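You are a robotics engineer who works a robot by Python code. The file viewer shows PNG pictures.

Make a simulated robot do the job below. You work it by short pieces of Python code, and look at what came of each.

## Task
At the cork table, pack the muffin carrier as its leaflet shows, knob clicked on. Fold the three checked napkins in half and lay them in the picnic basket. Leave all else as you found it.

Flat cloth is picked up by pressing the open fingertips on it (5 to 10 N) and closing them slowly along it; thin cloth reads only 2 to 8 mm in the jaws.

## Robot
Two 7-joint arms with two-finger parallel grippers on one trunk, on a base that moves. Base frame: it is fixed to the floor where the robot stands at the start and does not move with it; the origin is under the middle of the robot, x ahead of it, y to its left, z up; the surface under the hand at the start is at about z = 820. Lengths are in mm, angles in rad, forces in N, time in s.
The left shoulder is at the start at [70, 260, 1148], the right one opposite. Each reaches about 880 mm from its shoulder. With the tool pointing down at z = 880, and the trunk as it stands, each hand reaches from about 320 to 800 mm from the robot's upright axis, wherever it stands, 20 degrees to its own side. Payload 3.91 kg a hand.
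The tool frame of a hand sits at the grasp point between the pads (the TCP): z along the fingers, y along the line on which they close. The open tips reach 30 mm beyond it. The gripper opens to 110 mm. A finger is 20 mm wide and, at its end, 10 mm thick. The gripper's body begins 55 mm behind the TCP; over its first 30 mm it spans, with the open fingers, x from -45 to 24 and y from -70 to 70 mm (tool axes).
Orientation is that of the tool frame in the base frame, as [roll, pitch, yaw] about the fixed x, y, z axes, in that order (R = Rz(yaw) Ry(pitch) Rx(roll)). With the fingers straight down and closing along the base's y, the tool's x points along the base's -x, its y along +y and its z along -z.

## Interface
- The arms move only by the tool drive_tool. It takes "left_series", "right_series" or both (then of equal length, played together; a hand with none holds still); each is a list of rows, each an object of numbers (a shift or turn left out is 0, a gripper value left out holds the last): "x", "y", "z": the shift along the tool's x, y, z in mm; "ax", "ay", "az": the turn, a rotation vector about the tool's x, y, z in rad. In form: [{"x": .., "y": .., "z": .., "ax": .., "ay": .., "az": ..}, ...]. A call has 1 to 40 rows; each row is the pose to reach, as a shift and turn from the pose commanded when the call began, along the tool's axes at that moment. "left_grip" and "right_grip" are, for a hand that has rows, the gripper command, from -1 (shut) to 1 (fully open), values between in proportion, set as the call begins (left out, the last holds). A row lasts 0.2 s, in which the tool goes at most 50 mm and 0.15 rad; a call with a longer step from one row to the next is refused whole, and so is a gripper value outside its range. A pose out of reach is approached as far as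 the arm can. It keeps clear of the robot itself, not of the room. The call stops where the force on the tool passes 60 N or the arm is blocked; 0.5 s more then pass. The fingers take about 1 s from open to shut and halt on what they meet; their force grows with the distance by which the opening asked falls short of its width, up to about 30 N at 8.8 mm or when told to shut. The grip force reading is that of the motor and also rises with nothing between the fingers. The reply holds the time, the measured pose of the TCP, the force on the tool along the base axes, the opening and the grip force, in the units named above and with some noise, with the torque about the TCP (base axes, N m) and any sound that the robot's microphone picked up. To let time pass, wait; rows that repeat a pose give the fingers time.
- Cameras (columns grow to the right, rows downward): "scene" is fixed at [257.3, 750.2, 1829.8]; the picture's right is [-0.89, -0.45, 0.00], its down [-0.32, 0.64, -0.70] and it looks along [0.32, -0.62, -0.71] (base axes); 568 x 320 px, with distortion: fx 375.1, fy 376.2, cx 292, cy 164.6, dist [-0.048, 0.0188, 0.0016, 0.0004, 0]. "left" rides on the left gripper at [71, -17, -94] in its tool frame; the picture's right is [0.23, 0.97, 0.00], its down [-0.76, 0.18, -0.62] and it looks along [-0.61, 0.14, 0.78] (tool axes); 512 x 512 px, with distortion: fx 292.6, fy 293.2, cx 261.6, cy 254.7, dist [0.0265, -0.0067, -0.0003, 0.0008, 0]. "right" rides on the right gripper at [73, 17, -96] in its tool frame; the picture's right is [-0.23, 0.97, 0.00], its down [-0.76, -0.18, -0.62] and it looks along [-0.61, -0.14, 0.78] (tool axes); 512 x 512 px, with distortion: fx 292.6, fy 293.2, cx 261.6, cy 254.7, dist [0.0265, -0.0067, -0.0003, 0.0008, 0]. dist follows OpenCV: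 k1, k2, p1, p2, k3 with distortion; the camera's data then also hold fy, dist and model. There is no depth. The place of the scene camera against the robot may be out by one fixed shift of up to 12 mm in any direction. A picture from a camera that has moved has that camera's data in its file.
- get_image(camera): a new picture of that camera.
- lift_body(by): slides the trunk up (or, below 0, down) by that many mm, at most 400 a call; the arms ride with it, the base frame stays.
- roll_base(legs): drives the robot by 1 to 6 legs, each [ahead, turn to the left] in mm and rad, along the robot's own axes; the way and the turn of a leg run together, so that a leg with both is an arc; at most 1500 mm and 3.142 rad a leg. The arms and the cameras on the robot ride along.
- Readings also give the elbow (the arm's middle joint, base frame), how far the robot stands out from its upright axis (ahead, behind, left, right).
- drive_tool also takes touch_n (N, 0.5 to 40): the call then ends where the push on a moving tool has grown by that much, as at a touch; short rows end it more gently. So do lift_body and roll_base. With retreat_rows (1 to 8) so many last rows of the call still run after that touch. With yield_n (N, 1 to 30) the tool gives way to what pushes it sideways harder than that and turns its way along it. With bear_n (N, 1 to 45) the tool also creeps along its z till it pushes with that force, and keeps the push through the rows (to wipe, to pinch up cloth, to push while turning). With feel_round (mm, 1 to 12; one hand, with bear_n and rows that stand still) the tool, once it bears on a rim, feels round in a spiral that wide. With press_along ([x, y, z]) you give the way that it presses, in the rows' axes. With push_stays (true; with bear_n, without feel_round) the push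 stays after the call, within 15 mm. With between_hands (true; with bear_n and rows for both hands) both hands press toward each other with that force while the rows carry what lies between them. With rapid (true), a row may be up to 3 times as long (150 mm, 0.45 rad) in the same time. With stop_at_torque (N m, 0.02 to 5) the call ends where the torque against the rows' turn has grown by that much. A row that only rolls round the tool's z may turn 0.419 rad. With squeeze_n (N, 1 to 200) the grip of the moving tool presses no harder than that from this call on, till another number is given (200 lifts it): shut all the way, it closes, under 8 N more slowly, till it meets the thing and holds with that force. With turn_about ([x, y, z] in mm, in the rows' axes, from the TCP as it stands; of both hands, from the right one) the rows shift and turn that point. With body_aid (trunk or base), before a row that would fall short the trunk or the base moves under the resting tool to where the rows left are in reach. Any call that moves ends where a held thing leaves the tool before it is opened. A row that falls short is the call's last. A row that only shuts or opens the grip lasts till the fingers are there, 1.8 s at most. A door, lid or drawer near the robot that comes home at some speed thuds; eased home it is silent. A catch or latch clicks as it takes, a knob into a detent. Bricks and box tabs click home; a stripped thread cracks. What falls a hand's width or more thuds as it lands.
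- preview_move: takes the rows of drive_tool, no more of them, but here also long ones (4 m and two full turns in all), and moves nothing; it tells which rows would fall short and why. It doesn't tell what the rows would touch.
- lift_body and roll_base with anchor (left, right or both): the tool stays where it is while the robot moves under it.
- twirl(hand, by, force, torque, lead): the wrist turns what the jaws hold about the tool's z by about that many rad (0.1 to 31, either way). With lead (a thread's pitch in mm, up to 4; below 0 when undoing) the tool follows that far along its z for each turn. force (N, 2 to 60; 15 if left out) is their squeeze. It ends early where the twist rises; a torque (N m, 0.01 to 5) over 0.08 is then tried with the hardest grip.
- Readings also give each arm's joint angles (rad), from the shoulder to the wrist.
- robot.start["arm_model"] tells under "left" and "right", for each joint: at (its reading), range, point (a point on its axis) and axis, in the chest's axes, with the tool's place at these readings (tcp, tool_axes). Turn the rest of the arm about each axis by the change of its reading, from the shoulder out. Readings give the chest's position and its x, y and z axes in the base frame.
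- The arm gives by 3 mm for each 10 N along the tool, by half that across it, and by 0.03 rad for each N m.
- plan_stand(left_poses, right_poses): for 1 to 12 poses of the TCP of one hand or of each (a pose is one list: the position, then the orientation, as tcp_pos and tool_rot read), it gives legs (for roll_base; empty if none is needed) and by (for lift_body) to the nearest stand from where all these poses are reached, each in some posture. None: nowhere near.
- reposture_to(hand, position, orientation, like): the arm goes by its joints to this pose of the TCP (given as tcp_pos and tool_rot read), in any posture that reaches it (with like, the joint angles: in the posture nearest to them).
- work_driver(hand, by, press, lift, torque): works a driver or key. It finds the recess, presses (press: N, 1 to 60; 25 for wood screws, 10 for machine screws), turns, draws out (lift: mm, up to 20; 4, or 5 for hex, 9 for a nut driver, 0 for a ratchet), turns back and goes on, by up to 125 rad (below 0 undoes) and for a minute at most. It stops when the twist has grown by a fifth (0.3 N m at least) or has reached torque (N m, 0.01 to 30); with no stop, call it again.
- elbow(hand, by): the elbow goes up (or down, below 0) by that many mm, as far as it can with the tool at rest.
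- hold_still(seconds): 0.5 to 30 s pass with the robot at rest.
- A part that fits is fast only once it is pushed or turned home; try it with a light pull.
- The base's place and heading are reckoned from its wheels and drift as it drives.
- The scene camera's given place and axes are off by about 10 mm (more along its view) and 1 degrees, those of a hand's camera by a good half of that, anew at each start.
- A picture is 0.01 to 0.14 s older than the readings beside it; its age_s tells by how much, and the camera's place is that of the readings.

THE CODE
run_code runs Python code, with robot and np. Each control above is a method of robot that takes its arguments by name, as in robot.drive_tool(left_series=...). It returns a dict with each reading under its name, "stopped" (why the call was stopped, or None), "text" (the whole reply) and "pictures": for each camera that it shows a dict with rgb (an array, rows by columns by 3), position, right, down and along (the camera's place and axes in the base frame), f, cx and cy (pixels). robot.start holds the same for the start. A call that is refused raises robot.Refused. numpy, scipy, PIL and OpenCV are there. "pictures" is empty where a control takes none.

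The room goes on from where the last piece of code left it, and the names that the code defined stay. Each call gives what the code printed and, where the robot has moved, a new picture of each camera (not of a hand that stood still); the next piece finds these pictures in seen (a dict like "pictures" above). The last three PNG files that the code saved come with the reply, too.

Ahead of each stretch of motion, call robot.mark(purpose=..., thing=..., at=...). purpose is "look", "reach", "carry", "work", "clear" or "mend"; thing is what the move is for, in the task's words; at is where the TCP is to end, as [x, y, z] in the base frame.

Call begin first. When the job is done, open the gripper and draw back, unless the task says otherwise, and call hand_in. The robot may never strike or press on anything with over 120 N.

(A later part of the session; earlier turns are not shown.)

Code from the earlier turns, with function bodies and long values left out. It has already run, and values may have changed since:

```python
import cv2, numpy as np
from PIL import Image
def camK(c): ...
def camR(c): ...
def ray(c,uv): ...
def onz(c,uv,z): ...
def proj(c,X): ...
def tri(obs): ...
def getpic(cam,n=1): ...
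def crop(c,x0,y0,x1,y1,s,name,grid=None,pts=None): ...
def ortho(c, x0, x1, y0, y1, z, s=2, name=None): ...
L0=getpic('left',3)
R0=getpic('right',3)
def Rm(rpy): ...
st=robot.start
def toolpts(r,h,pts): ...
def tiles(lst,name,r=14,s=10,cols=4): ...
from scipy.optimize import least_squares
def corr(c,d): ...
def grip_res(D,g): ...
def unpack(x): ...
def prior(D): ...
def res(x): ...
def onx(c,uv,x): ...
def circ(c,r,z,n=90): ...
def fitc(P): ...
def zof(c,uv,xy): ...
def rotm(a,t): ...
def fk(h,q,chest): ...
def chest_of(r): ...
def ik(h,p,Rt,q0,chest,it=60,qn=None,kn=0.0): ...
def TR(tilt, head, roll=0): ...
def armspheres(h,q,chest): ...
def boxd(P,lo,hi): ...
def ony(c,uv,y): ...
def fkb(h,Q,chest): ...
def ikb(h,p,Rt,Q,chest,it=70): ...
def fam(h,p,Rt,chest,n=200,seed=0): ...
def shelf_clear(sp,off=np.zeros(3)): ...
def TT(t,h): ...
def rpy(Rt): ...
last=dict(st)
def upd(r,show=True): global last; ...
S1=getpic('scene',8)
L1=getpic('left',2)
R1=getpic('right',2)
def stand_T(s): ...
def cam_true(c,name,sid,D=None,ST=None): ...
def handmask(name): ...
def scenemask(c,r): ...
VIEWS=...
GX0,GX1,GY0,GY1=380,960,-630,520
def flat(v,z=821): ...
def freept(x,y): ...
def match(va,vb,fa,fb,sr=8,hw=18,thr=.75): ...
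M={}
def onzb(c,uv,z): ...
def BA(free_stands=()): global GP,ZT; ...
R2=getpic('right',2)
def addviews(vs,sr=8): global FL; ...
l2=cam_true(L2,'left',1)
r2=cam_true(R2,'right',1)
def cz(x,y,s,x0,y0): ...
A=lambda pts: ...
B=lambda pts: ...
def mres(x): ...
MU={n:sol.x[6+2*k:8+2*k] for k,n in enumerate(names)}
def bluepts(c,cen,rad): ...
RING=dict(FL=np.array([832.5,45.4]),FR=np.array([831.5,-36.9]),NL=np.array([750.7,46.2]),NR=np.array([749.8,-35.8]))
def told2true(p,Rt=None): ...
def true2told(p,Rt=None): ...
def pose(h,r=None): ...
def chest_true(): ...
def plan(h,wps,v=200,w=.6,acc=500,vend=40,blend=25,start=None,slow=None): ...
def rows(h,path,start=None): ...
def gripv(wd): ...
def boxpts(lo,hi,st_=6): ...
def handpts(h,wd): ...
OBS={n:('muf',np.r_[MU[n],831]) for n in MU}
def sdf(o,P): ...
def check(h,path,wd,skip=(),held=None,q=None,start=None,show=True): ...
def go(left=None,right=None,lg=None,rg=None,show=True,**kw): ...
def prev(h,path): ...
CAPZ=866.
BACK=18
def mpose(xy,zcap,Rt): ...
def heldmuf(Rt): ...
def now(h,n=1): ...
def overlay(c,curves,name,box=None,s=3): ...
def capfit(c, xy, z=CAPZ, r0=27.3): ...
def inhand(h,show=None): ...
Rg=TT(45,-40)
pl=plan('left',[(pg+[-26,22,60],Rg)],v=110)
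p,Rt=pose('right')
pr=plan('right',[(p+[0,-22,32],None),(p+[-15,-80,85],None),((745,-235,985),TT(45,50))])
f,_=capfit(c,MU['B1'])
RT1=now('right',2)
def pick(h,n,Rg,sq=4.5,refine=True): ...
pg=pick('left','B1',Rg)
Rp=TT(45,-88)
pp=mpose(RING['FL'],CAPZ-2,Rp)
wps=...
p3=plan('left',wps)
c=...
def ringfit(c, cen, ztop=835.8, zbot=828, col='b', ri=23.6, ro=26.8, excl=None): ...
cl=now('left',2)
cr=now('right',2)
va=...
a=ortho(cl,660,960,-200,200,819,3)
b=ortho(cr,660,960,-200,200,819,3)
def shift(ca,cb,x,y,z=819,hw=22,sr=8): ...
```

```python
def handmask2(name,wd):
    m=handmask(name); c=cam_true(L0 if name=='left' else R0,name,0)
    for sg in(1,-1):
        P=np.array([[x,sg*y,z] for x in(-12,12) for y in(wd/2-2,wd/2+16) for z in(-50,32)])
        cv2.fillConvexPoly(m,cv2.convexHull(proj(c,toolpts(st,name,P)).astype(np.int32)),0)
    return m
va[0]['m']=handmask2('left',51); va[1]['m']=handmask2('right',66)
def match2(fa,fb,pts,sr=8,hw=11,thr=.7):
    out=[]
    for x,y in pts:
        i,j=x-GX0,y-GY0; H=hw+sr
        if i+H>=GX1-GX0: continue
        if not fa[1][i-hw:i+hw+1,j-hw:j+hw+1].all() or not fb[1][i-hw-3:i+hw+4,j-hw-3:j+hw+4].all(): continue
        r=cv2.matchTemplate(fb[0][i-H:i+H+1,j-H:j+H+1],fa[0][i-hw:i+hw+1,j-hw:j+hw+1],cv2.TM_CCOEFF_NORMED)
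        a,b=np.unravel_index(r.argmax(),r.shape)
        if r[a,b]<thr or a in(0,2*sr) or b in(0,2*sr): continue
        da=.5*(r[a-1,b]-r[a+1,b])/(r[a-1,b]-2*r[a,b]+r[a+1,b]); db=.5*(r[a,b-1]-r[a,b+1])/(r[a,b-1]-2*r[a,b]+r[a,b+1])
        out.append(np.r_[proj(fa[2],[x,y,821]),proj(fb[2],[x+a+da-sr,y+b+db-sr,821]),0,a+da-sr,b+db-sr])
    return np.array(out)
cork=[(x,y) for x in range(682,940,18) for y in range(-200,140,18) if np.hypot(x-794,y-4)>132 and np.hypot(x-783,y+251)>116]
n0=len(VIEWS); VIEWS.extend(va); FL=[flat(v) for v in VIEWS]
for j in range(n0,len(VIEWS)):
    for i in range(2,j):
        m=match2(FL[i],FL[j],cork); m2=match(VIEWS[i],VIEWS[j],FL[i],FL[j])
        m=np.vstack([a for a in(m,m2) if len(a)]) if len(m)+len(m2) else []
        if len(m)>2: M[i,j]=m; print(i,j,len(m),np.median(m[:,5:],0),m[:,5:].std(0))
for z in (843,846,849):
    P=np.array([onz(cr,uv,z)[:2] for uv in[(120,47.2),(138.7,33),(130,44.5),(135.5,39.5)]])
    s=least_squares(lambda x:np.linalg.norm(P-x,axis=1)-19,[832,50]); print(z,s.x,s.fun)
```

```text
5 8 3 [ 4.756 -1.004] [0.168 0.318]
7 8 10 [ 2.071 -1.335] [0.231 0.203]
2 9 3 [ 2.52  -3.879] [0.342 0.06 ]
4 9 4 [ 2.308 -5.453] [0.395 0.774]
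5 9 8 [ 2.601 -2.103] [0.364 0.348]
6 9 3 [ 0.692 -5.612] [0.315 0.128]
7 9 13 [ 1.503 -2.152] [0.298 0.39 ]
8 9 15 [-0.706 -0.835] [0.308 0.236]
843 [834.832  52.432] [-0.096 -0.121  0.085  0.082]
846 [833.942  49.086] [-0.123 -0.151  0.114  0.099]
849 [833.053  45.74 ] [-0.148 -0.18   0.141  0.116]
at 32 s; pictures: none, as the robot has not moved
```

```python
import io,contextlib
with contextlib.redirect_stdout(io.StringIO()) as fo: BA([1])
print('\n'.join(fo.getvalue().split('\n')[-11:]))
cl=cam_true(va[0]['c'],'left',1); cr=cam_true(va[1]['c'],'right',1); r2=cam_true(R2,'right',1); r1=cam_true(R1,'right',0); l1=cam_true(L1,'left',0); l0=cam_true(L0,'left',0)
for zt,zb in((838,829),(840,830),(842,832)):
    print(zt,zb)
    for n in ('NL','NR'):
        for nm,cc in(('r1',r1),('l0',l0),('r2',r2),('cr',cr),('cl',cl)): print('   ',n,nm,ringfit(cc,RING[n],zt,zb))
```

```text
6 7 6 [ 0.27 -0.96] [0.17 0.53]
5 8 3 [-0.89  0.21] [0.22 0.17]
7 8 10 [-1.19  0.62] [0.23 0.11]
2 9 3 [ 0.19 -0.21] [0.38 0.06]
4 9 4 [-0.02  0.17] [0.43 0.73]
5 9 8 [-0.16  0.85] [0.89 0.41]
6 9 3 [-0.11  1.02] [0.32 0.21]
7 9 13 [-0.94  0.08] [0.28 0.41]
8 9 15 [ 0.32 -0.63] [0.32 0.23]
{'scene': array([-14.112, -20.868,   5.75 ,   0.019,  -0.041,  -0.001]), 'left': array([  0.691,  -3.935, -15.3  ,  -0.003,   0.014,  -0.008]), 'right': array([ 6.069,  5.362, -9.336, -0.011, -0.017, -0.014])} [  9.858  23.396 -65.6    24.894  45.396  27.72 ] 820.6231788053512 {0: array([0., 0., 0.]), 1: array([ 0.024,  1.51 , -0.004])}

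838 829
    NL r1 [753.35  46.89  24.93  26.19  69.     0.31]
    NL l0 [752.56  43.09  25.15  24.99  69.     0.28]
    NL r2 [750.34  46.56  24.69  26.23  90.     0.23]
    NL cr [750.7   47.94  24.96  25.83  79.     0.22]
    NL cl [748.69  44.    25.15  26.32  24.     0.38]
    NR r1 [752.15 -35.99  24.68  26.14  85.     0.22]
    NR l0 None
    NR r2 [749.3  -36.4   24.33  26.61  66.     0.18]
    NR cr [749.58 -34.36  24.95  25.65  89.     0.24]
    NR cl [748.25 -39.01  25.16  26.18  38.     0.46]
840 830
    NL r1 [752.04  46.48  25.27  25.77  68.     0.32]
    NL l0 [751.22  44.21  25.66  24.43  71.     0.33]
    NL r2 [750.05  46.25  24.65  26.05  90.     0.28]
    NL cr [750.61  46.27  25.32  25.19  78.     0.31]
    NL cl [749.28  44.12  25.1   25.91  24.     0.43]
    NR r1 [750.79 -36.07  24.99  25.65  85.     0.27]
    NR l0 None
    NR r2 [749.02 -36.31  24.25  26.46  66.     0.19]
    NR cr [749.54 -35.65  25.15  25.22  90.     0.33]
    NR cl [749.03 -38.18  25.06  25.96  36.     0.52]
842 832
    NL r1 [750.21  45.78  25.12  25.61  66.     0.34]
    NL l0 [749.48  45.86  25.53  24.28  71.     0.34]
    NL r2 [749.66  45.84  24.5   25.86  90.     0.29]
    NL cr [750.59  44.    25.21  24.96  79.     0.32]
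    NL cl [750.5   44.46  24.86  25.67  24.     0.45]
    NR r1 [748.96 -36.23  24.85  25.46  85.     0.25]
    NR l0 None
    NR r2 [748.63 -36.2   24.09  26.28  65.     0.19]
    NR cr [749.48 -37.31  25.02  25.06  90.     0.28]
    NR cl [750.06 -37.02  24.81  25.75  36.     0.55]
at 32 s; pictures: none, as the robot has not moved
```

```python
RING=dict(FL=np.array([832.3,44.]),FR=np.array([831.4,-38.]),NL=np.array([750.1,45.]),NR=np.array([749.3,-37.])); POST=np.array([790.8,3.6])
def inhand(h,show=None):
    c=now(h); p,Rt=pose(h); g0=p+BACK*Rt[:,2]; hd=Rt[:,2]*[1,1,0]; hd/=np.linalg.norm(hd)
    im=cv2.GaussianBlur(c['rgb'].astype(np.float32),(0,0),.7); rr=np.arange(20,34,.25); pts=[]
    for t in np.r_[np.linspace(-.7,.7,13),np.pi+np.linspace(-.7,.7,13)]:
        d=rotm([0,0,1],t)@hd; uv=proj(c,g0+rr[:,None]*d).astype(np.float32)
        v=cv2.remap(im,uv[None,:,0],uv[None,:,1],cv2.INTER_LINEAR)[0]; k=np.argmin(np.diff(v[:,0]-v[:,2])); pts.append((rr[k]+.125)*d[:2])
    pts=np.array(pts); s=least_squares(lambda x:np.linalg.norm(pts-x[0]*hd[:2],axis=1)-x[1],[0,27],loss='cauchy',f_scale=.5)
    print('in hand: ahead %.1f r %.1f'%tuple(s.x)); return s.x[0]*hd[:2]
off=inhand('left')
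def lower(h,xy,zcap,off):
    p,Rt=pose(h); tgt=mpose(np.array(xy)-off,zcap,Rt)
    p4=plan(h,[(np.r_[tgt[:2],max(p[2]-6,tgt[2]+10)],None),(tgt-[0,0,3],None)],v=50,vend=20,blend=4)
    r=go(**{h:p4},touch_n=2.5,show=False); print(r['stopped'],'dz',pose(h)[0]-tgt,last[h+'_ft_force'])
lower('left',RING['FL'],CAPZ-1.5,off)
```

```text
in hand: ahead -0.4 r 27.8
stopped in row 3 (left hand): the force on the tool changed by as much as was asked; the commanded pose now lies on the row's line, as far along as the tool got dz [ 0.715  0.203 -0.833] [-0.1, -0.4, -0.3]
at 34 s; pictures: scene, left
```

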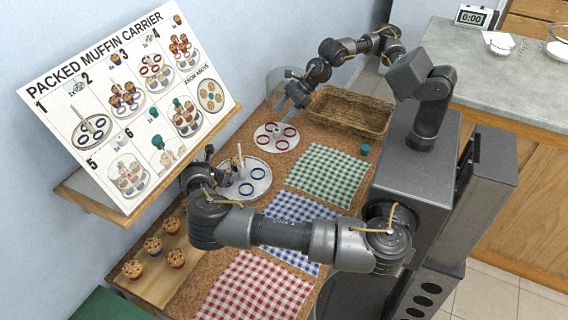

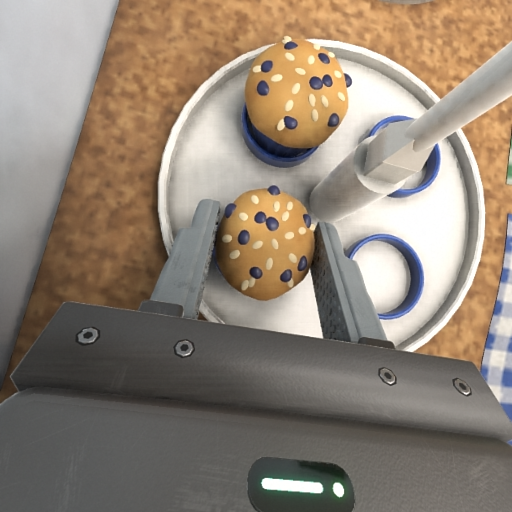

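```python
OBS['mFL']=('muf',np.r_[RING['FL'],829])
for n in MU:
    if n in OBS: OBS[n]=('muf',np.r_[MU[n],831])
p,Rt=pose('left')
Rg=TT(45,-45); pg=mpose(MU['B4'],CAPZ,Rg)
pl=plan('left',[(p+[0,20,25],None),(p+[0,60,35],None),(pg+[-22,12,42],Rg)],v=150); q=check('left',pl,68,skip=['mFL'])
p2=plan('left',[(pg+[-5,4,22],None),(pg,None)],start=pl[-1]); q=check('left',p2,70,skip=['B4'],q=q,start=pl[-1])
for he in (0,-10):
    Rp=TT(45,he); pp=mpose(RING['NR'],CAPZ-1.5,Rp)
    wps=[(pg+[0,0,30],None),(mpose((835,200),925,Rg),None),(mpose((715,150),925,TT(45,-30)),TT(45,-30)),(mpose((715,10),905,Rp),Rp),(mpose((742,-35),895,Rp),Rp),(pp+[0,0,20],None)]
    p3=plan('left',wps,start=p2[-1]); q3=check('left',p3,52,skip=['B4','board'],held=heldmuf(Rg),q=q,start=p2[-1])
    p4=plan('left',[(pp,None)],start=p3[-1]); check('left',p4,66,skip=['B4','board'],q=q3,start=p3[-1])
```

```text
left 10 rows; ikerr 0.1 margin 0.60 q [ 1.67  0.73 -1.88  1.73 -0.54 -0.07 -1.45] | hand-B4 5@7, arm-shelf 9@2, hand-postfoot 12@0, hand-plate 13@0, hand-post 20@0, hand-R2 25@9, hand-R4 28@9, hand-table 32@0
left 3 rows; ikerr 0.1 margin 0.67 q [ 1.58  0.65 -1.9   1.6  -0.47 -0.07 -1.51] | hand-R2 12@2, hand-R4 12@2, hand-board 19@2, arm-shelf 25@0, hand-table 30@2
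left 13 rows; ikerr 0.1 margin 0.05 q [ 1.85 -0.35 -2.05  1.72 -1.31 -0.53  0.49] | held-R2 6@3, held-plate 10@12, hand-postfoot 13@12, arm-shelf 15@2, held-table 17@0, held-postfoot 17@12, hand-R2 18@0, hand-R4 19@0
left 2 rows; ikerr 0.0 margin 0.04 q [ 1.81 -0.36 -2.09  1.7  -1.29 -0.57  0.49] | hand-plate 10@1, hand-postfoot 12@0, hand-post 20@0, hand-table 29@1
left 13 rows; ikerr 0.1 margin 0.16 q [ 1.82 -0.24 -2.02  1.81 -1.21 -0.64  0.27] | held-R2 5@3, hand-postfoot 8@12, held-plate 10@12, arm-shelf 13@2, hand-post 16@12, held-table 16@0, hand-R2 17@0, held-postfoot 18@12
left 2 rows; ikerr 0.0 margin 0.15 q [ 1.78 -0.25 -2.05  1.79 -1.19 -0.68  0.26] | hand-postfoot 5@0, hand-plate 10@1, hand-post 13@0, hand-table 29@1, hand-mFR 40@1
at 34 s; pictures: none, as the robot has not moved
```

```python
p,Rt=pose('left')
Rg=TT(47,-45); pg=mpose(MU['B4'],CAPZ,Rg)
pl=plan('left',[(p+[0,25,14],None),((808,130,920),TT(50,-60)),((812,215,930),TT(48,-45)),(pg+[-25,22,42],Rg)],v=170); q=check('left',pl,66,skip=['mFL']); check('left',pl[:4],66)
p2=plan('left',[(pg+[-5,4,22],None),(pg,None)],start=pl[-1]); q=check('left',p2,66,skip=['B4'],q=q,start=pl[-1])
Rp=TT(47,-5); pp=mpose(RING['NR'],CAPZ-1.5,Rp)
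wps=[(pg+[0,0,22],None),(mpose((860,165),900,Rg),None),(mpose((790,135),900,TT(47,-35)),TT(47,-35)),(mpose((705,110),900,TT(47,-25)),TT(47,-25)),(mpose((705,0),895,Rp),Rp),(mpose((742,-36),890,Rp),Rp),(pp+[0,0,20],None)]
p3=plan('left',wps,start=p2[-1]); q3=check('left',p3,52,skip=['B4','board'],held=heldmuf(Rg),q=q,start=p2[-1])
wps=[(pg+[0,0,25],None),(mpose((850,200),930,Rg),None),(mpose((800,180),932,TT(47,-35)),TT(47,-35)),(mpose((715,120),925,TT(47,-25)),TT(47,-25)),(mpose((705,0),900,Rp),Rp),(mpose((742,-36),890,Rp),Rp),(pp+[0,0,20],None)]
p3=plan('left',wps,start=p2[-1]); q3=check('left',p3,52,skip=['B4','board'],held=heldmuf(Rg),q=q,start=p2[-1])
```

```text
left 10 rows; ikerr 0.1 margin 0.60 q [ 1.64  0.77 -1.86  1.75 -0.51 -0.08 -1.49] | hand-plate 12@0, hand-postfoot 13@0, hand-B4 17@7, hand-R2 20@9, hand-post 21@0, hand-R4 23@9, arm-shelf 27@1, hand-table 31@0
left 4 rows; ikerr 0.1 margin 0.60 q [ 1.61  0.54 -1.87  1.61 -0.46  0.18 -1.71] | hand-mFL 4@0, hand-plate 12@0, hand-postfoot 13@0, hand-post 21@0, arm-shelf 27@1, hand-table 31@0, hand-R2 34@3, hand-B4 36@1
left 3 rows; ikerr 0.1 margin 0.69 q [ 1.56  0.67 -1.88  1.61 -0.44 -0.08 -1.53] | hand-R2 11@2, hand-R4 11@2, hand-board 20@2, hand-table 31@2, arm-shelf 34@0
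left 12 rows; ikerr 0.0 margin 0.04 q [ 1.81 -0.3  -2.03  1.77 -1.31 -0.64  0.42] | hand-postfoot 10@11, held-plate 10@11, held-table 16@0, hand-R2 17@0, held-postfoot 17@11, hand-post 18@11, hand-R4 18@0, held-R2 22@3
left 13 rows; ikerr 0.1 margin 0.06 q [ 1.83 -0.31 -2.04  1.78 -1.29 -0.63  0.42] | hand-postfoot 10@12, held-plate 10@12, arm-shelf 13@2, held-R2 14@3, held-table 16@0, hand-R2 17@0, held-postfoot 17@12, hand-R4 18@0
at 34 s; pictures: none, as the robot has not moved
```

```python
def pick(h,n,Rg,sq=4.5,refine=True,wd=66):
    if refine:
        f,_=capfit(now(h),MU[n]); d=f[:2]-MU[n]; print('cap',f,'delta',d)
        if np.linalg.norm(d)<4 and 25.5<f[2]<29: MU[n]=MU[n]+.7*d
    pg=mpose(MU[n],CAPZ,Rg); hd=Rg[:,2]*[1,1,0]; hd/=np.linalg.norm(hd)
    p2=plan(h,[(pg-6*hd+[0,0,22],Rg),(pg,None)],v=120,vend=25); check(h,p2,wd,skip=[n])
    go(**{h:p2},show=False)
    go(**{h:[p2[-1]],h[0]+'g':0},squeeze_n=sq,show=False)
    if last[h+'_grip_width']>53.5: go(**{h:[p2[-1]]},show=False)
    print('grip',last[h+'_grip_width'],last[h+'_grasp_force'],last[h+'_ft_force'])
    del OBS[n]; return pg
robot.mark(purpose='clear',thing='blue muffin',at=(p+[0,25,14]).round().tolist())
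go(left=[pose('left')],lg=66,show=False)
robot.mark(purpose='reach',thing='blue muffin',at=pg.round().tolist())
r=go(left=pl)
assert r['stopped'] is None
pg=pick('left','B4',Rg)
wps=[(pg+[0,0,22],None),(mpose((860,165),900,Rg),None),(mpose((790,135),900,TT(47,-35)),TT(47,-35)),(mpose((708,110),900,TT(47,-28)),TT(47,-28)),(mpose((712,5),895,TT(47,-14)),TT(47,-14)),(mpose((742,-36),890,Rp),Rp),(pp+[0,0,20],None)]
p3=plan('left',wps); q3=check('left',p3,52,skip=['board'],held=heldmuf(Rg)); prev('left',p3)
assert 40<last['left_grip_width']<56
robot.mark(purpose='carry',thing='blue muffin',at=pp.round().tolist())
go(left=p3); off=inhand('left')
c=now('left'); print(ringfit(c,RING['NL'],840,833))
overlay(c,[circ(RING[n],25.2,840,50) for n in RING],'c2.png',(0,0,512,320),3)
```

```text
t 36.7 stopped None
  left [833.4, 238.3, 920.3] [-3.14, -0.829, -0.78] F [-0.5, -0.4, 0.1] w 65.7 gf 0.2 q [1.641, 0.778, -1.861, 1.758, -0.501, -0.087, -1.485] el [533.0, 537.0, 1158.0]
  right [744.9, -233.3, 985.4] [3.14, -0.782, 0.88] F [0.6, -0.2, 0.2] w 65.7 gf 0.0 q [1.691, 1.185, -1.609, 2.196, -0.84, -0.086, -1.37] el [494.0, -572.0, 1166.0]
   ["left joints allow a turn about the tool's z of: [1.745, -4.712]"]
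cap [869.657 204.377  27.904] delta [-0.132 -0.619]
left 4 rows; ikerr 0.1 margin 0.69 q [ 1.56  0.67 -1.88  1.61 -0.44 -0.08 -1.53] | hand-R2 11@3, hand-R4 12@3, hand-board 20@3, hand-table 31@3, arm-shelf 35@0
grip 50.9 3.1 [-0.5, -0.6, 0.2]
left 12 rows; ikerr 0.1 margin 0.10 q [ 1.79 -0.29 -1.99  1.77 -1.35 -0.66  0.4 ] | hand-postfoot 10@11, held-plate 10@11, held-table 17@0, hand-R2 17@0, held-postfoot 17@11, hand-post 18@11, hand-R4 19@0, held-R2 22@3
preview: every row is in reach
t 42.7 stopped None
  left [735.6, -33.6, 895.8] [-3.142, -0.824, -0.086] F [-0.6, 0.0, -0.4] w 50.9 gf 2.0 q [1.826, -0.312, -2.046, 1.782, -1.297, -0.642, 0.429] el [615.0, 156.0, 1222.0]
  right [745.3, -233.3, 985.0] [3.14, -0.782, 0.88] F [0.4, 0.3, 0.2] w 65.7 gf 0.1 q [1.689, 1.185, -1.609, 2.196, -0.838, -0.087, -1.372] el [494.0, -572.0, 1166.0]
   ["left joints allow a turn about the tool's z of: [1.222, -2.618]"]
in hand: ahead -0.4 r 28.2
[751.81  43.84  24.66  26.18  70.     0.25]
at 43 s; pictures: scene, left, c2.png
```

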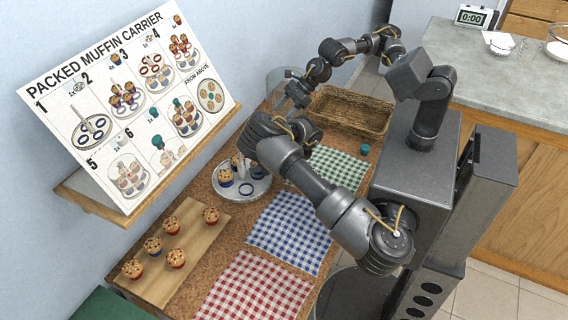

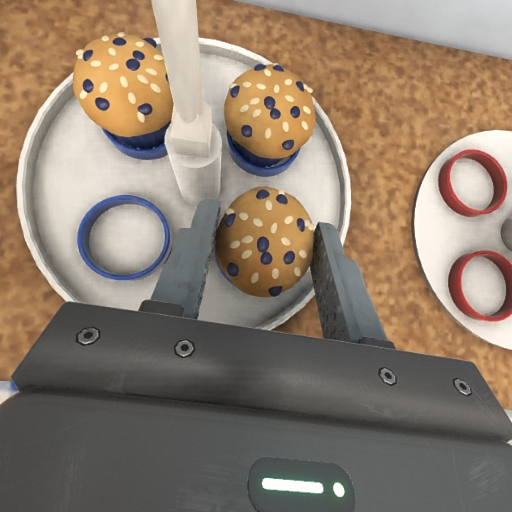

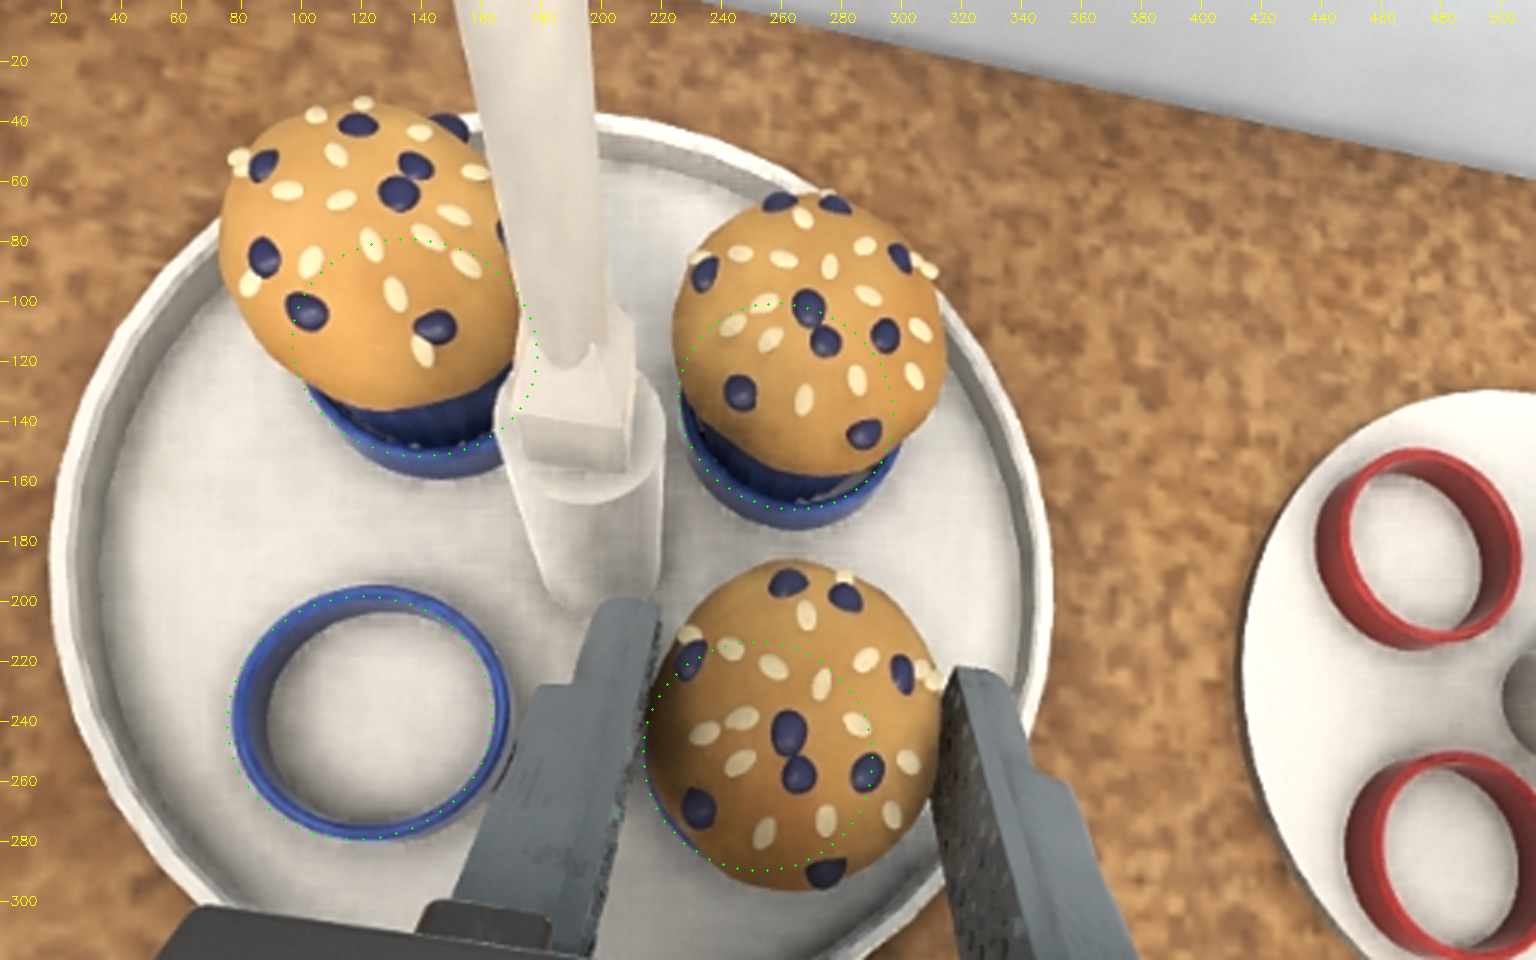

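```python
CK=now('left',2)
lower('left',RING['NR']+[1.2,-.8],CAPZ-1.5,off)
OBS['mNR']=('muf',np.r_[RING['NR'],829])
p,Rt=pose('left')
Rg=TT(47,-45); pg=mpose(MU['B3'],CAPZ,Rg)
pl=plan('left',[(p+[-22,2,24],None),((690,10,928),TT(47,-15)),((725,280,935),TT(47,-35)),((800,385,932),Rg),(pg+[-25,22,42],Rg)]); q=check('left',pl,66,skip=['mNR']); check('left',pl[:5],66)
p2=plan('left',[(pg+[-5,4,22],None),(pg,None)],start=pl[-1]); q=check('left',p2,66,skip=['B3'],q=q,start=pl[-1])
Rp=TT(47,-20); pp=mpose(RING['NL'],CAPZ-1.5,Rp)
def wB3(pg): return [(pg+[0,0,25],None),(mpose((850,360),915,Rg),None),(mpose((790,305),915,Rg),None),(mpose((712,250),915,TT(47,-35)),TT(47,-35)),(mpose((715,100),895,Rp),Rp),(mpose((742,52),890,Rp),Rp),(pp+[0,0,20],None)]
p3=plan('left',wB3(pg),start=p2[-1]); q3=check('left',p3,52,skip=['B3','board'],held=heldmuf(Rg),q=q,start=p2[-1])
p4=plan('left',[(pp,None)],start=p3[-1]); check('left',p4,66,skip=['B3','board'],q=q3,start=p3[-1])
```

```text
stopped in row 3 (left hand): the force on the tool changed by as much as was asked; the commanded pose now lies on the row's line, as far along as the tool got dz [-0.017 -0.463  0.373] [-0.6, -0.3, -0.7]
left 16 rows; ikerr 0.1 margin 0.08 q [ 1.64  1.   -1.87  1.5  -0.54  0.29 -1.77] | hand-postfoot 10@0, hand-plate 14@0, hand-post 18@0, hand-R1 20@14, hand-R3 21@15, hand-B3 27@15, hand-table 33@0, hand-R2 34@7
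left 5 rows; ikerr 0.1 margin 0.08 q [ 1.87  0.14 -2.01  2.28 -1.16 -0.84  0.1 ] | hand-mNR 4@0, hand-postfoot 10@0, hand-plate 14@0, hand-post 18@0, hand-table 33@0, hand-mFR 44@0
left 3 rows; ikerr 0.1 margin 0.69 q [ 1.55  0.9  -1.87  1.4  -0.46  0.28 -1.78] | hand-R3 10@2, hand-R1 12@2, hand-R4 16@2, hand-board 20@2, hand-table 31@2, hand-shelf 44@2
left 14 rows; ikerr 0.1 margin 0.17 q [ 1.74  0.12 -1.99  2.06 -1.04 -0.84 -0.14] | held-plate 10@13, held-R1 13@3, held-postfoot 16@13, hand-R3 16@0, held-table 16@0, hand-R1 17@0, hand-mNR 19@13, hand-R4 19@0
left 2 rows; ikerr 0.0 margin 0.43 q [ 1.7   0.12 -2.01  2.03 -1.   -0.88 -0.19] | hand-mNR 8@1, hand-plate 10@1, hand-postfoot 24@0, hand-table 29@1, hand-post 32@0, hand-mFL 34@1
at 44 s; pictures: scene, left
```

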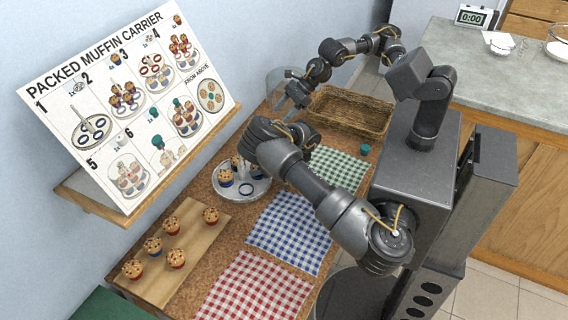

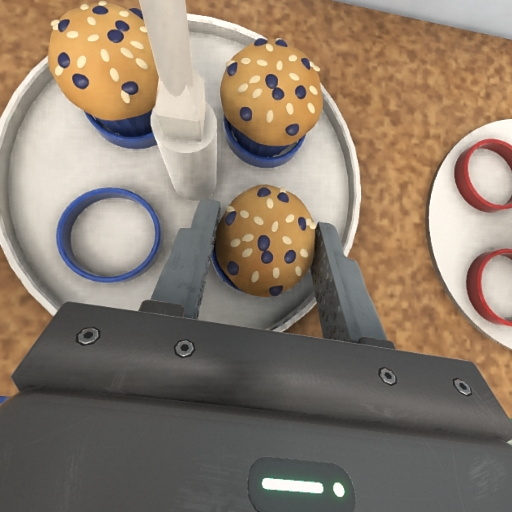

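```python
robot.mark(purpose='clear',thing='blue muffin',at=[690,10,928])
go(left=[pose('left')],lg=66,show=False)
robot.mark(purpose='reach',thing='blue muffin',at=pg.round().tolist())
r=go(left=pl,show=False); assert r['stopped'] is None
pg=pick('left','B3',Rg)
Rp=TT(47,-12); pp=mpose(RING['NL']+[1.2,-.8],CAPZ-1.5,Rp)
p3=plan('left',wB3(pg)); check('left',p3,52,skip=['board'],held=heldmuf(Rg))
assert 40<last['left_grip_width']<56
robot.mark(purpose='carry',thing='blue muffin',at=pp.round().tolist())
r=go(left=p3); assert r['stopped'] is None
off=inhand('left')
c=now('left'); overlay(c,[circ(RING[n],25.2,840,50) for n in RING],'c2.png',(0,0,512,320),3)
assert np.linalg.norm(off)<4
lower('left',RING['NL']+[1.2,-.8],CAPZ-1.5,off)
OBS['mNL']=('muf',np.r_[RING['NL'],829])
```

```text
cap [874.161 376.292  28.204] delta [-0.614  0.774]
left 4 rows; ikerr 0.1 margin 0.65 q [ 1.58  0.9  -1.91  1.4  -0.44  0.29 -1.76] | hand-R3 9@3, hand-R1 11@3, hand-R4 17@3, hand-board 20@3, hand-table 31@3, hand-shelf 44@3
grip 52.4 2.7 [-0.5, 0.0, 0.3]
left 14 rows; ikerr 0.1 margin 0.16 q [ 1.83 -0.03 -2.07  2.03 -1.16 -0.79  0.21] | held-plate 10@13, held-R1 13@2, held-postfoot 14@13, hand-R3 16@0, held-table 17@0, hand-R1 17@0, hand-mNR 17@13, hand-postfoot 17@13
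t 55.0 stopped None
  left [736.9, 48.9, 895.7] [-3.14, -0.82, -0.211] F [-0.6, -0.3, 0.0] w 50.9 gf 2.5 q [1.831, -0.031, -2.087, 2.032, -1.145, -0.796, 0.208] el [632.0, 260.0, 1229.0]
  right [745.2, -233.4, 985.1] [3.14, -0.782, 0.88] F [0.5, 0.5, 0.3] w 65.7 gf 0.1 q [1.691, 1.185, -1.609, 2.196, -0.838, -0.087, -1.372] el [494.0, -572.0, 1166.0]
   ["left joints allow a turn about the tool's z of: [3.316, -2.793]"]
in hand: ahead -1.1 r 27.8
stopped in row 3 (left hand): the force on the tool changed by as much as was asked; the commanded pose now lies on the row's line, as far along as the tool got dz [-0.338  0.255  0.22 ] [-0.6, -0.1, -0.4]
at 57 s; pictures: scene, left, c2.png
```

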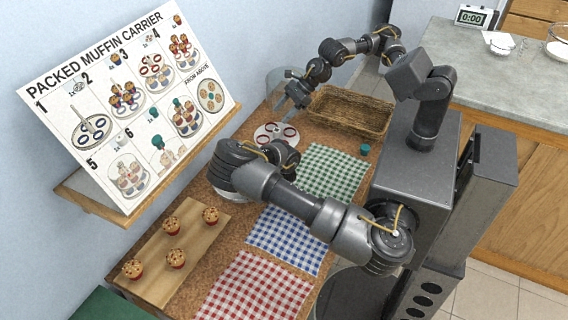

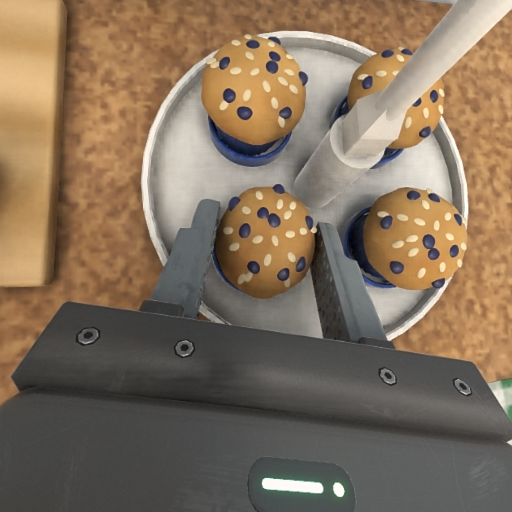

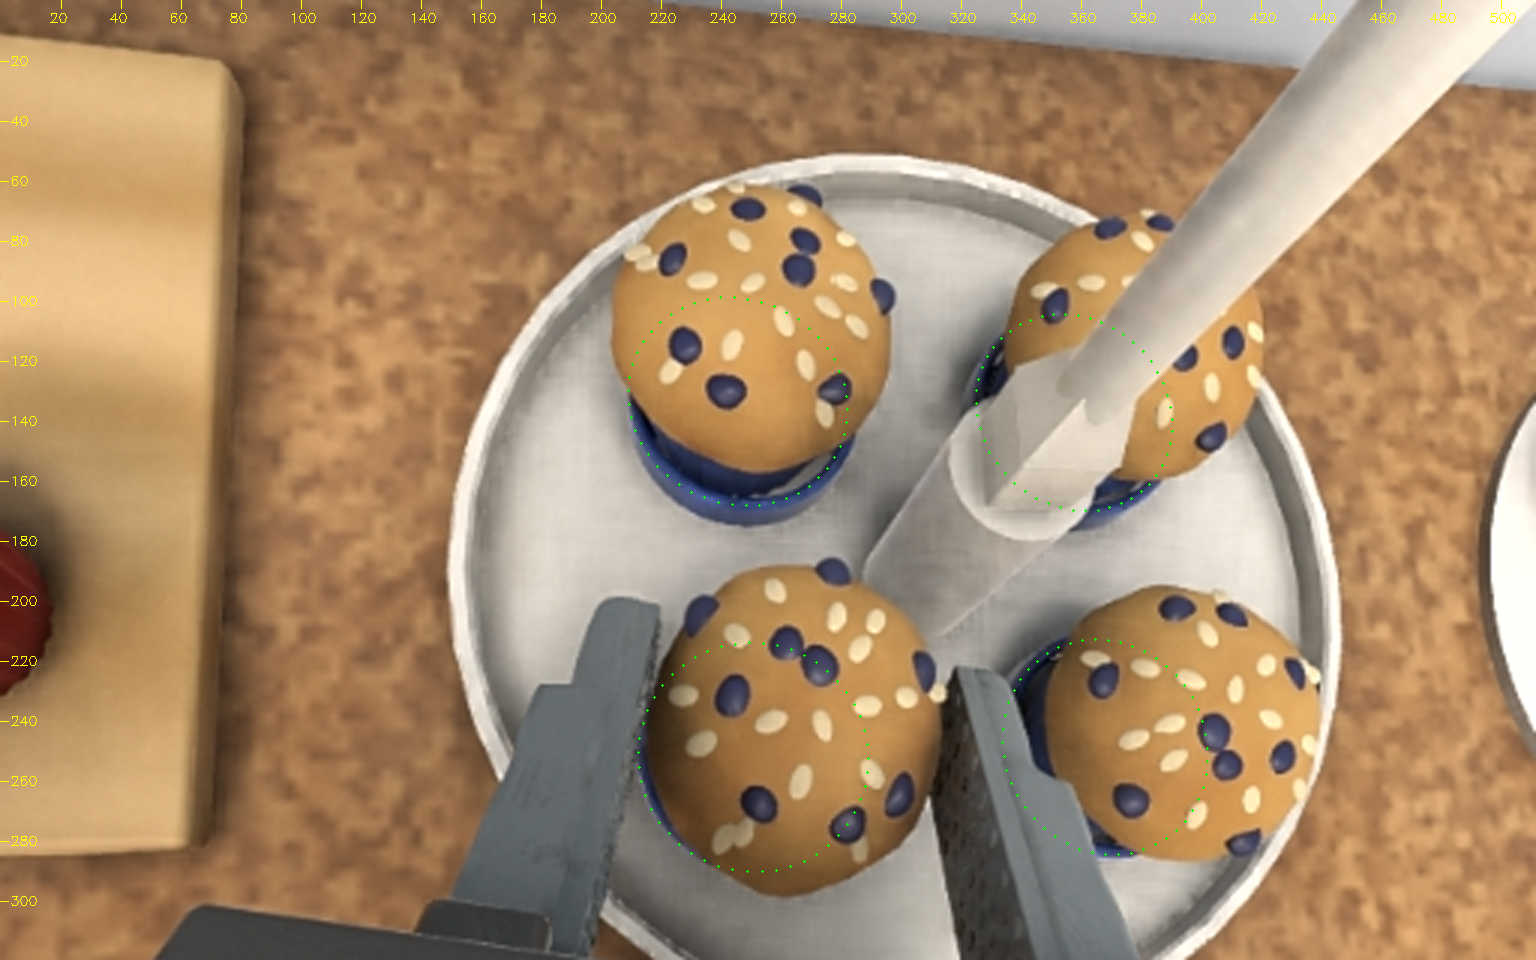

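```python
cr=now('right',2); s1=cam_true(S1,'scene',0)
TRG=dict(FL=(821,-208),FR=(828,-290),NL=(739,-215),NR=(746,-297))
for zt,zb in((831,823),(834,826)):
    for n,cen in TRG.items():
        print(zt,n,[ringfit(cc,np.array(cen,float),zt,zb,'r') for cc in(cr,CK,s1)])
print('hub',tri([(cr,(319,243)),(s1,(276.5,129.3))]))
crop(cr,220,150,430,310,7,'c1.png',10)
crop(CK,150,80,250,220,9,'c2.png',10)
crop(cr,40,0,160,120,9,'c3.png',10)
```

```text
831 FL [array([ 821.62, -209.06,   24.47,   26.57,   64.  ,    0.22]), array([ 822.72, -213.48,   24.04,   26.58,   31.  ,    0.14]), None]
831 FR [array([ 827.73, -291.97,   24.5 ,   26.66,   57.  ,    0.18]), None, None]
831 NL [array([ 738.87, -215.4 ,   24.23,   26.77,   90.  ,    0.19]), array([ 740.42, -219.39,   23.79,   26.21,   47.  ,    0.31]), None]
831 NR [None, None, None]
834 FL [array([ 820.82, -209.64,   24.21,   26.23,   64.  ,    0.19]), array([ 821.1 , -210.5 ,   23.61,   26.27,   55.  ,    0.14]), None]
834 FR [array([ 826.85, -291.72,   24.27,   26.39,   57.  ,    0.16]), None, None]
834 NL [array([ 738.97, -215.93,   24.  ,   26.46,   90.  ,    0.19]), array([ 740.18, -216.56,   23.65,   25.96,   54.  ,    0.19]), None]
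834 NR [None, None, None]
hub (array([ 782.474, -253.609,  859.955]), [array([ 0., -0.]), array([0., 0.])])
at 57 s; pictures: c1.png, c2.png, c3.png
```

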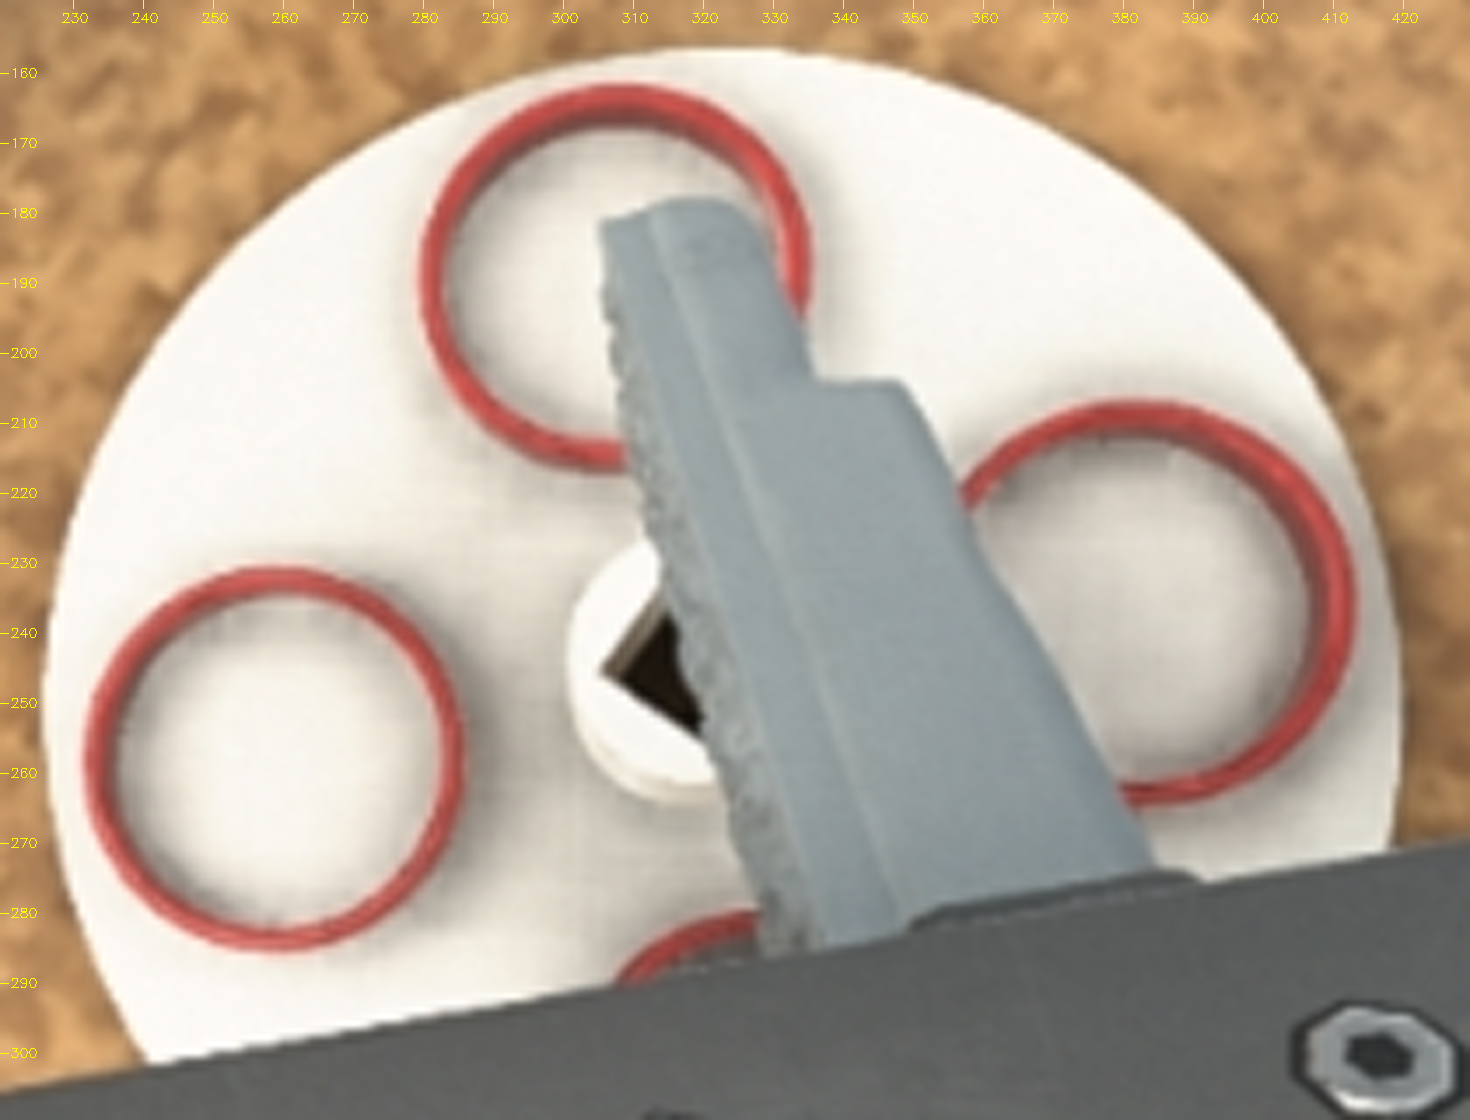

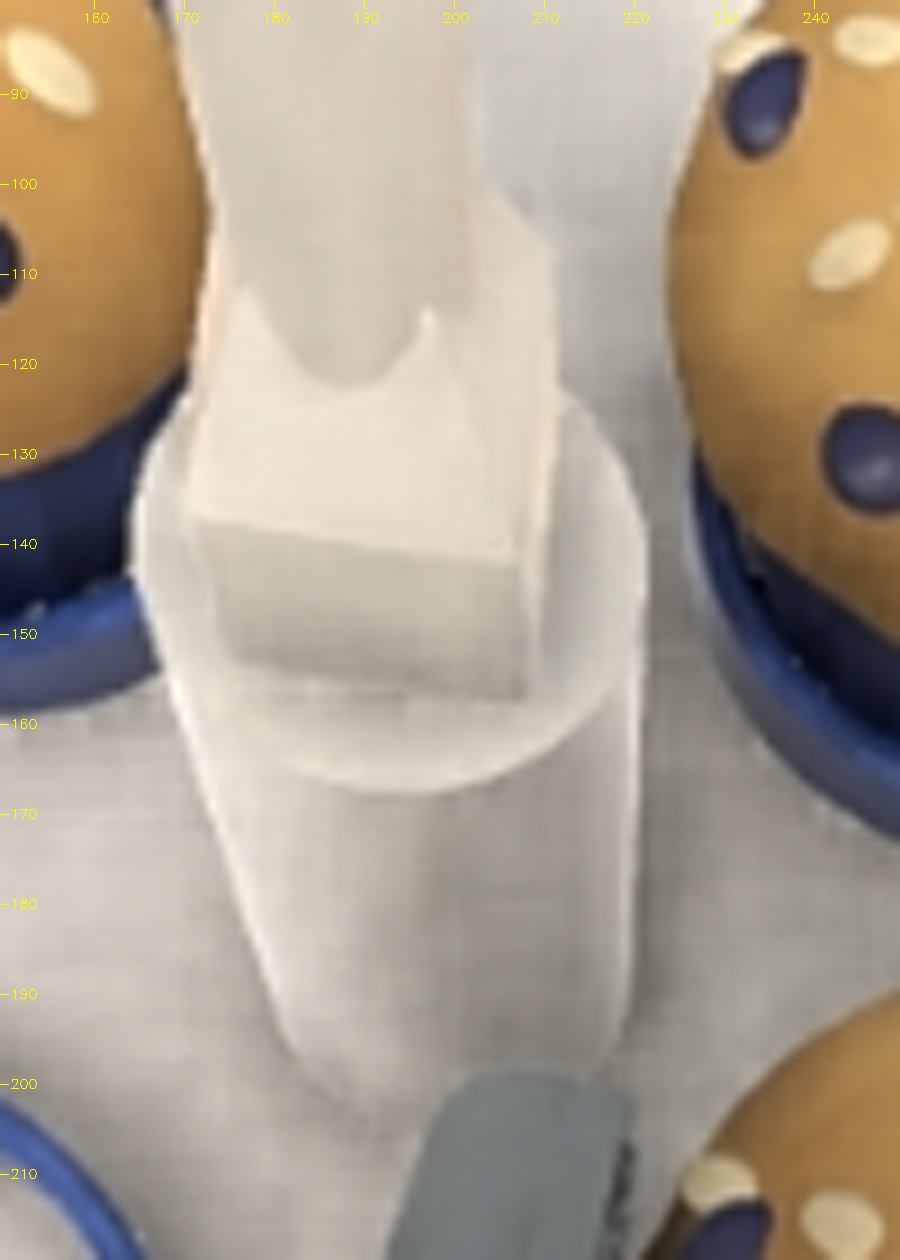

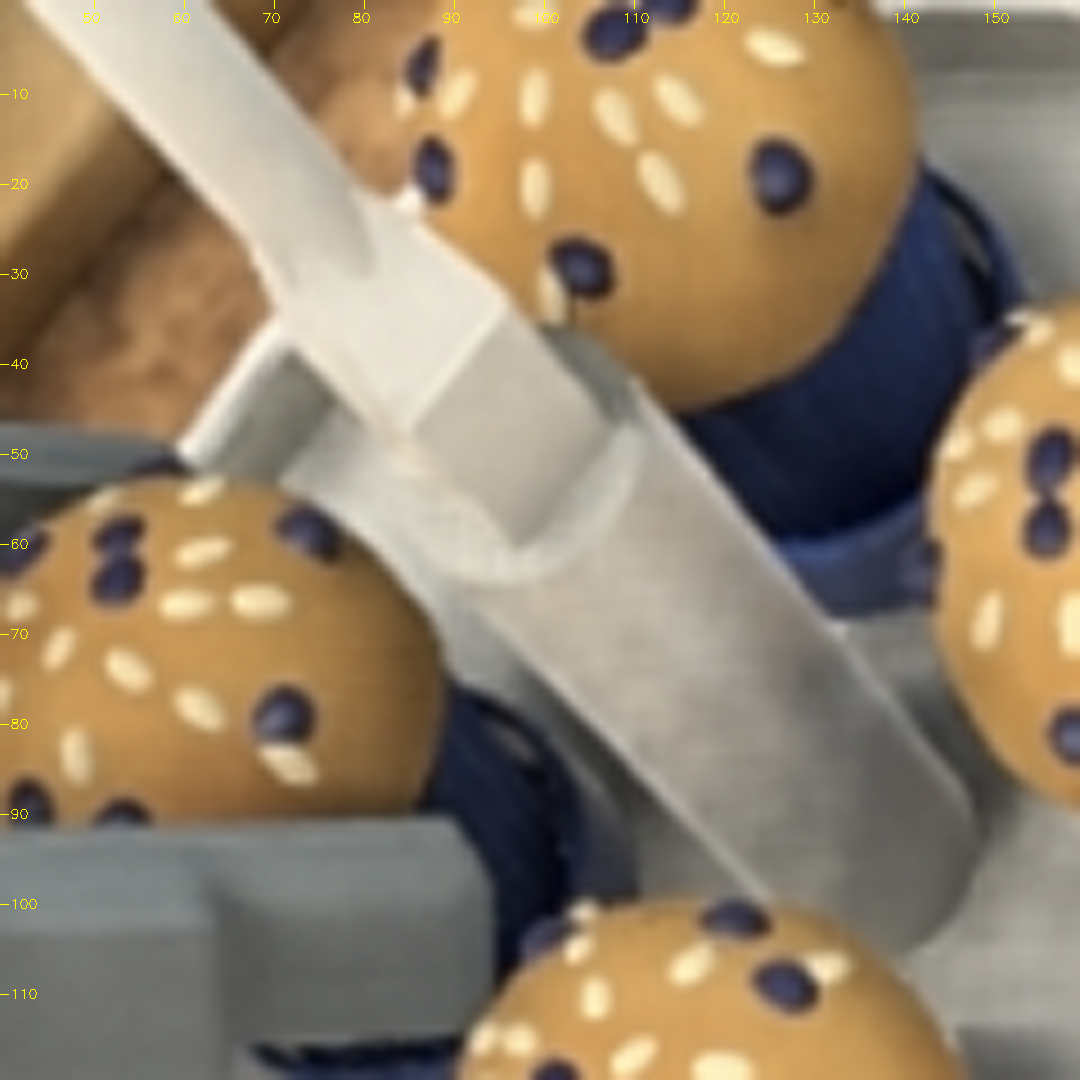

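```python
print('key',tri([(CK,(207.3,142.3)),(cr,(85.3,47))]),tri([(CK,(208,157.3)),(cr,(97,60))]))
for uv in[(170.7,136.7),(207.3,142.3),(210.7,107)]: print(onz(CK,uv,907))
for uv in[(305.3,245),(319.5,254.6),(314,234)]: print(onz(cr,uv,860))
HUB=np.array([782.8,-253.7]); OBS['tray']=('cyl',HUB,94,820,834); OBS['hub']=('cyl',HUB,14.5,820,860)
Rt_=TT(40,55); pt=np.r_[HUB,850]-23*Rt_[:,2]
pr=plan('right',[(pt+[-8,-10,42],Rt_)],v=120); q=check('right',pr,60)
p2=plan('right',[(pt,None)],start=pr[-1]); q=check('right',p2,60,q=q,start=pr[-1])
Rq=TT(40,50.05); ph=np.r_[POST,850+190]-23*Rq[:,2]
def heldcyl(Rt,r,z0,z1,ref):
    pts=[np.r_[r*np.cos(t),r*np.sin(t),z] for z in np.linspace(z0,z1,max(2,int((z1-z0)/20))) for t in np.linspace(0,6.28,40)]
    P=np.array(pts)@Rt+[0,0,ref]; return np.c_[P,np.zeros(len(P))]
HT=heldcyl(Rt_,93,-30,-16,23)
p3=plan('right',[(pt+[0,0,40],None),(pt+[0,50,175],None),(ph+[0,-100,2],Rq),(ph,None)],start=p2[-1]); q=check('right',p3,29,skip=['tray','hub'],held=HT,q=q,start=p2[-1])
p4=plan('right',[(ph-[0,0,113],None)],start=p3[-1]); q=check('right',p4,29,skip=['tray','hub'],held=HT,q=q,start=p3[-1])
p,Rt=pose('left')
pl=plan('left',[(p+[-22,5,24],None),((695,100,930),TT(50,-20)),((735,405,925),TT(58,-30))]); check('left',pl,66,skip=['mNL']);
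```

```text
key (array([782.996,  -6.472, 909.407]), [array([-0.2, -0.8]), array([-0. ,  0.4])]) (array([782.946,  -6.414, 895.631]), [array([-0.1, -0.5]), array([-0. ,  0.3])])
[784.141   8.972 907.   ]
[783.948  -6.379 907.   ]
[800.523  -6.429 907.   ]
[ 773.888 -245.702  860.   ]
[ 774.961 -260.162  860.   ]
[ 785.876 -245.465  860.   ]
right 5 rows; ikerr 0.1 margin 0.33 q [ 1.57  1.18 -1.69  1.98 -0.77  0.02 -1.68] | hand-hub 28@4, hand-dome 34@4
right 3 rows; ikerr 0.1 margin 0.54 q [ 1.47  1.13 -1.72  1.92 -0.67 -0.02 -1.73] | hand-tray 4@2, hand-hub 15@1, hand-table 18@2, hand-dome 31@1, hand-basket 34@2, arm-dome 44@2
right 12 rows; ikerr 0.1 margin 0.40 q [ 1.87  0.48 -1.57  1.94 -1.06 -0.15 -0.88] | held-table 6@0, held-post 10@8, hand-table 24@0, hand-shelf 28@11, hand-post 28@11, hand-dome 32@0, hand-basket 38@0, held-other 38@11
right 5 rows; ikerr 0.1 margin 0.41 q [ 1.65  0.49 -1.66  1.95 -0.92 -0.36 -1.01] | held-other 3@3, hand-post 8@2, hand-postfoot 20@4, held-mNL 26@4, held-mNR 26@4, held-mFL 27@4, held-mFR 28@4, hand-shelf 28@0
left 12 rows; ikerr 0.1 margin 0.14 q [ 1.48  1.35 -1.78  2.05 -0.28 -0.16 -1.66] | hand-mNR 9@0, hand-plate 14@0, hand-postfoot 21@0, hand-R1 21@9, hand-post 29@0, hand-table 33@0, hand-R2 37@5, hand-mFL 41@0
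at 57 s; pictures: none, as the robot has not moved
```

```python
robot.mark(purpose='clear',thing='blue muffin',at=[735,405,925])
go(left=[pose('left')],lg=66,show=False)
pl=plan('left',[(p+[-22,5,24],None),((695,100,930),TT(50,-20)),((740,405,928),TT(58,-30))])
pr=plan('right',[(pt+[-8,-10,42],Rt_)],v=70)
robot.mark(purpose='reach',thing='upper tray of the muffin carrier',at=pt.round().tolist())
r=go(left=pl,right=pr,rg=56)
cr=now('right',2)
for n,cen in TRG.items(): print(n,ringfit(cr,np.array(cen,float),834,826,'r'))
overlay(cr,[circ(HUB,14.5,860,30)],'c1.png',(130,100,400,310),5)
```

```text
t 59.9 stopped None
  left [738.2, 406.6, 929.3] [3.141, -1.014, -0.52] F [-0.2, -0.3, 0.1] w 65.7 gf 0.0 q [1.491, 1.339, -1.778, 2.044, -0.297, -0.157, -1.646] el [350.9, 641.0, 1131.0]
  right [767.1, -273.9, 909.7] [-3.138, -0.698, 0.96] F [0.4, 0.2, 0.2] w 57.0 gf 0.1 q [1.553, 1.182, -1.669, 1.981, -0.775, 0.021, -1.674] el [496.0, -571.0, 1140.0]
   ["left joints allow a turn about the tool's z of: [1.396, -4.538]", "right joints allow a turn about the tool's z of: [4.712, -1.222]"]
FL None
FR None
NL None
NR None
at 60 s; pictures: scene, right, left, c1.png
```

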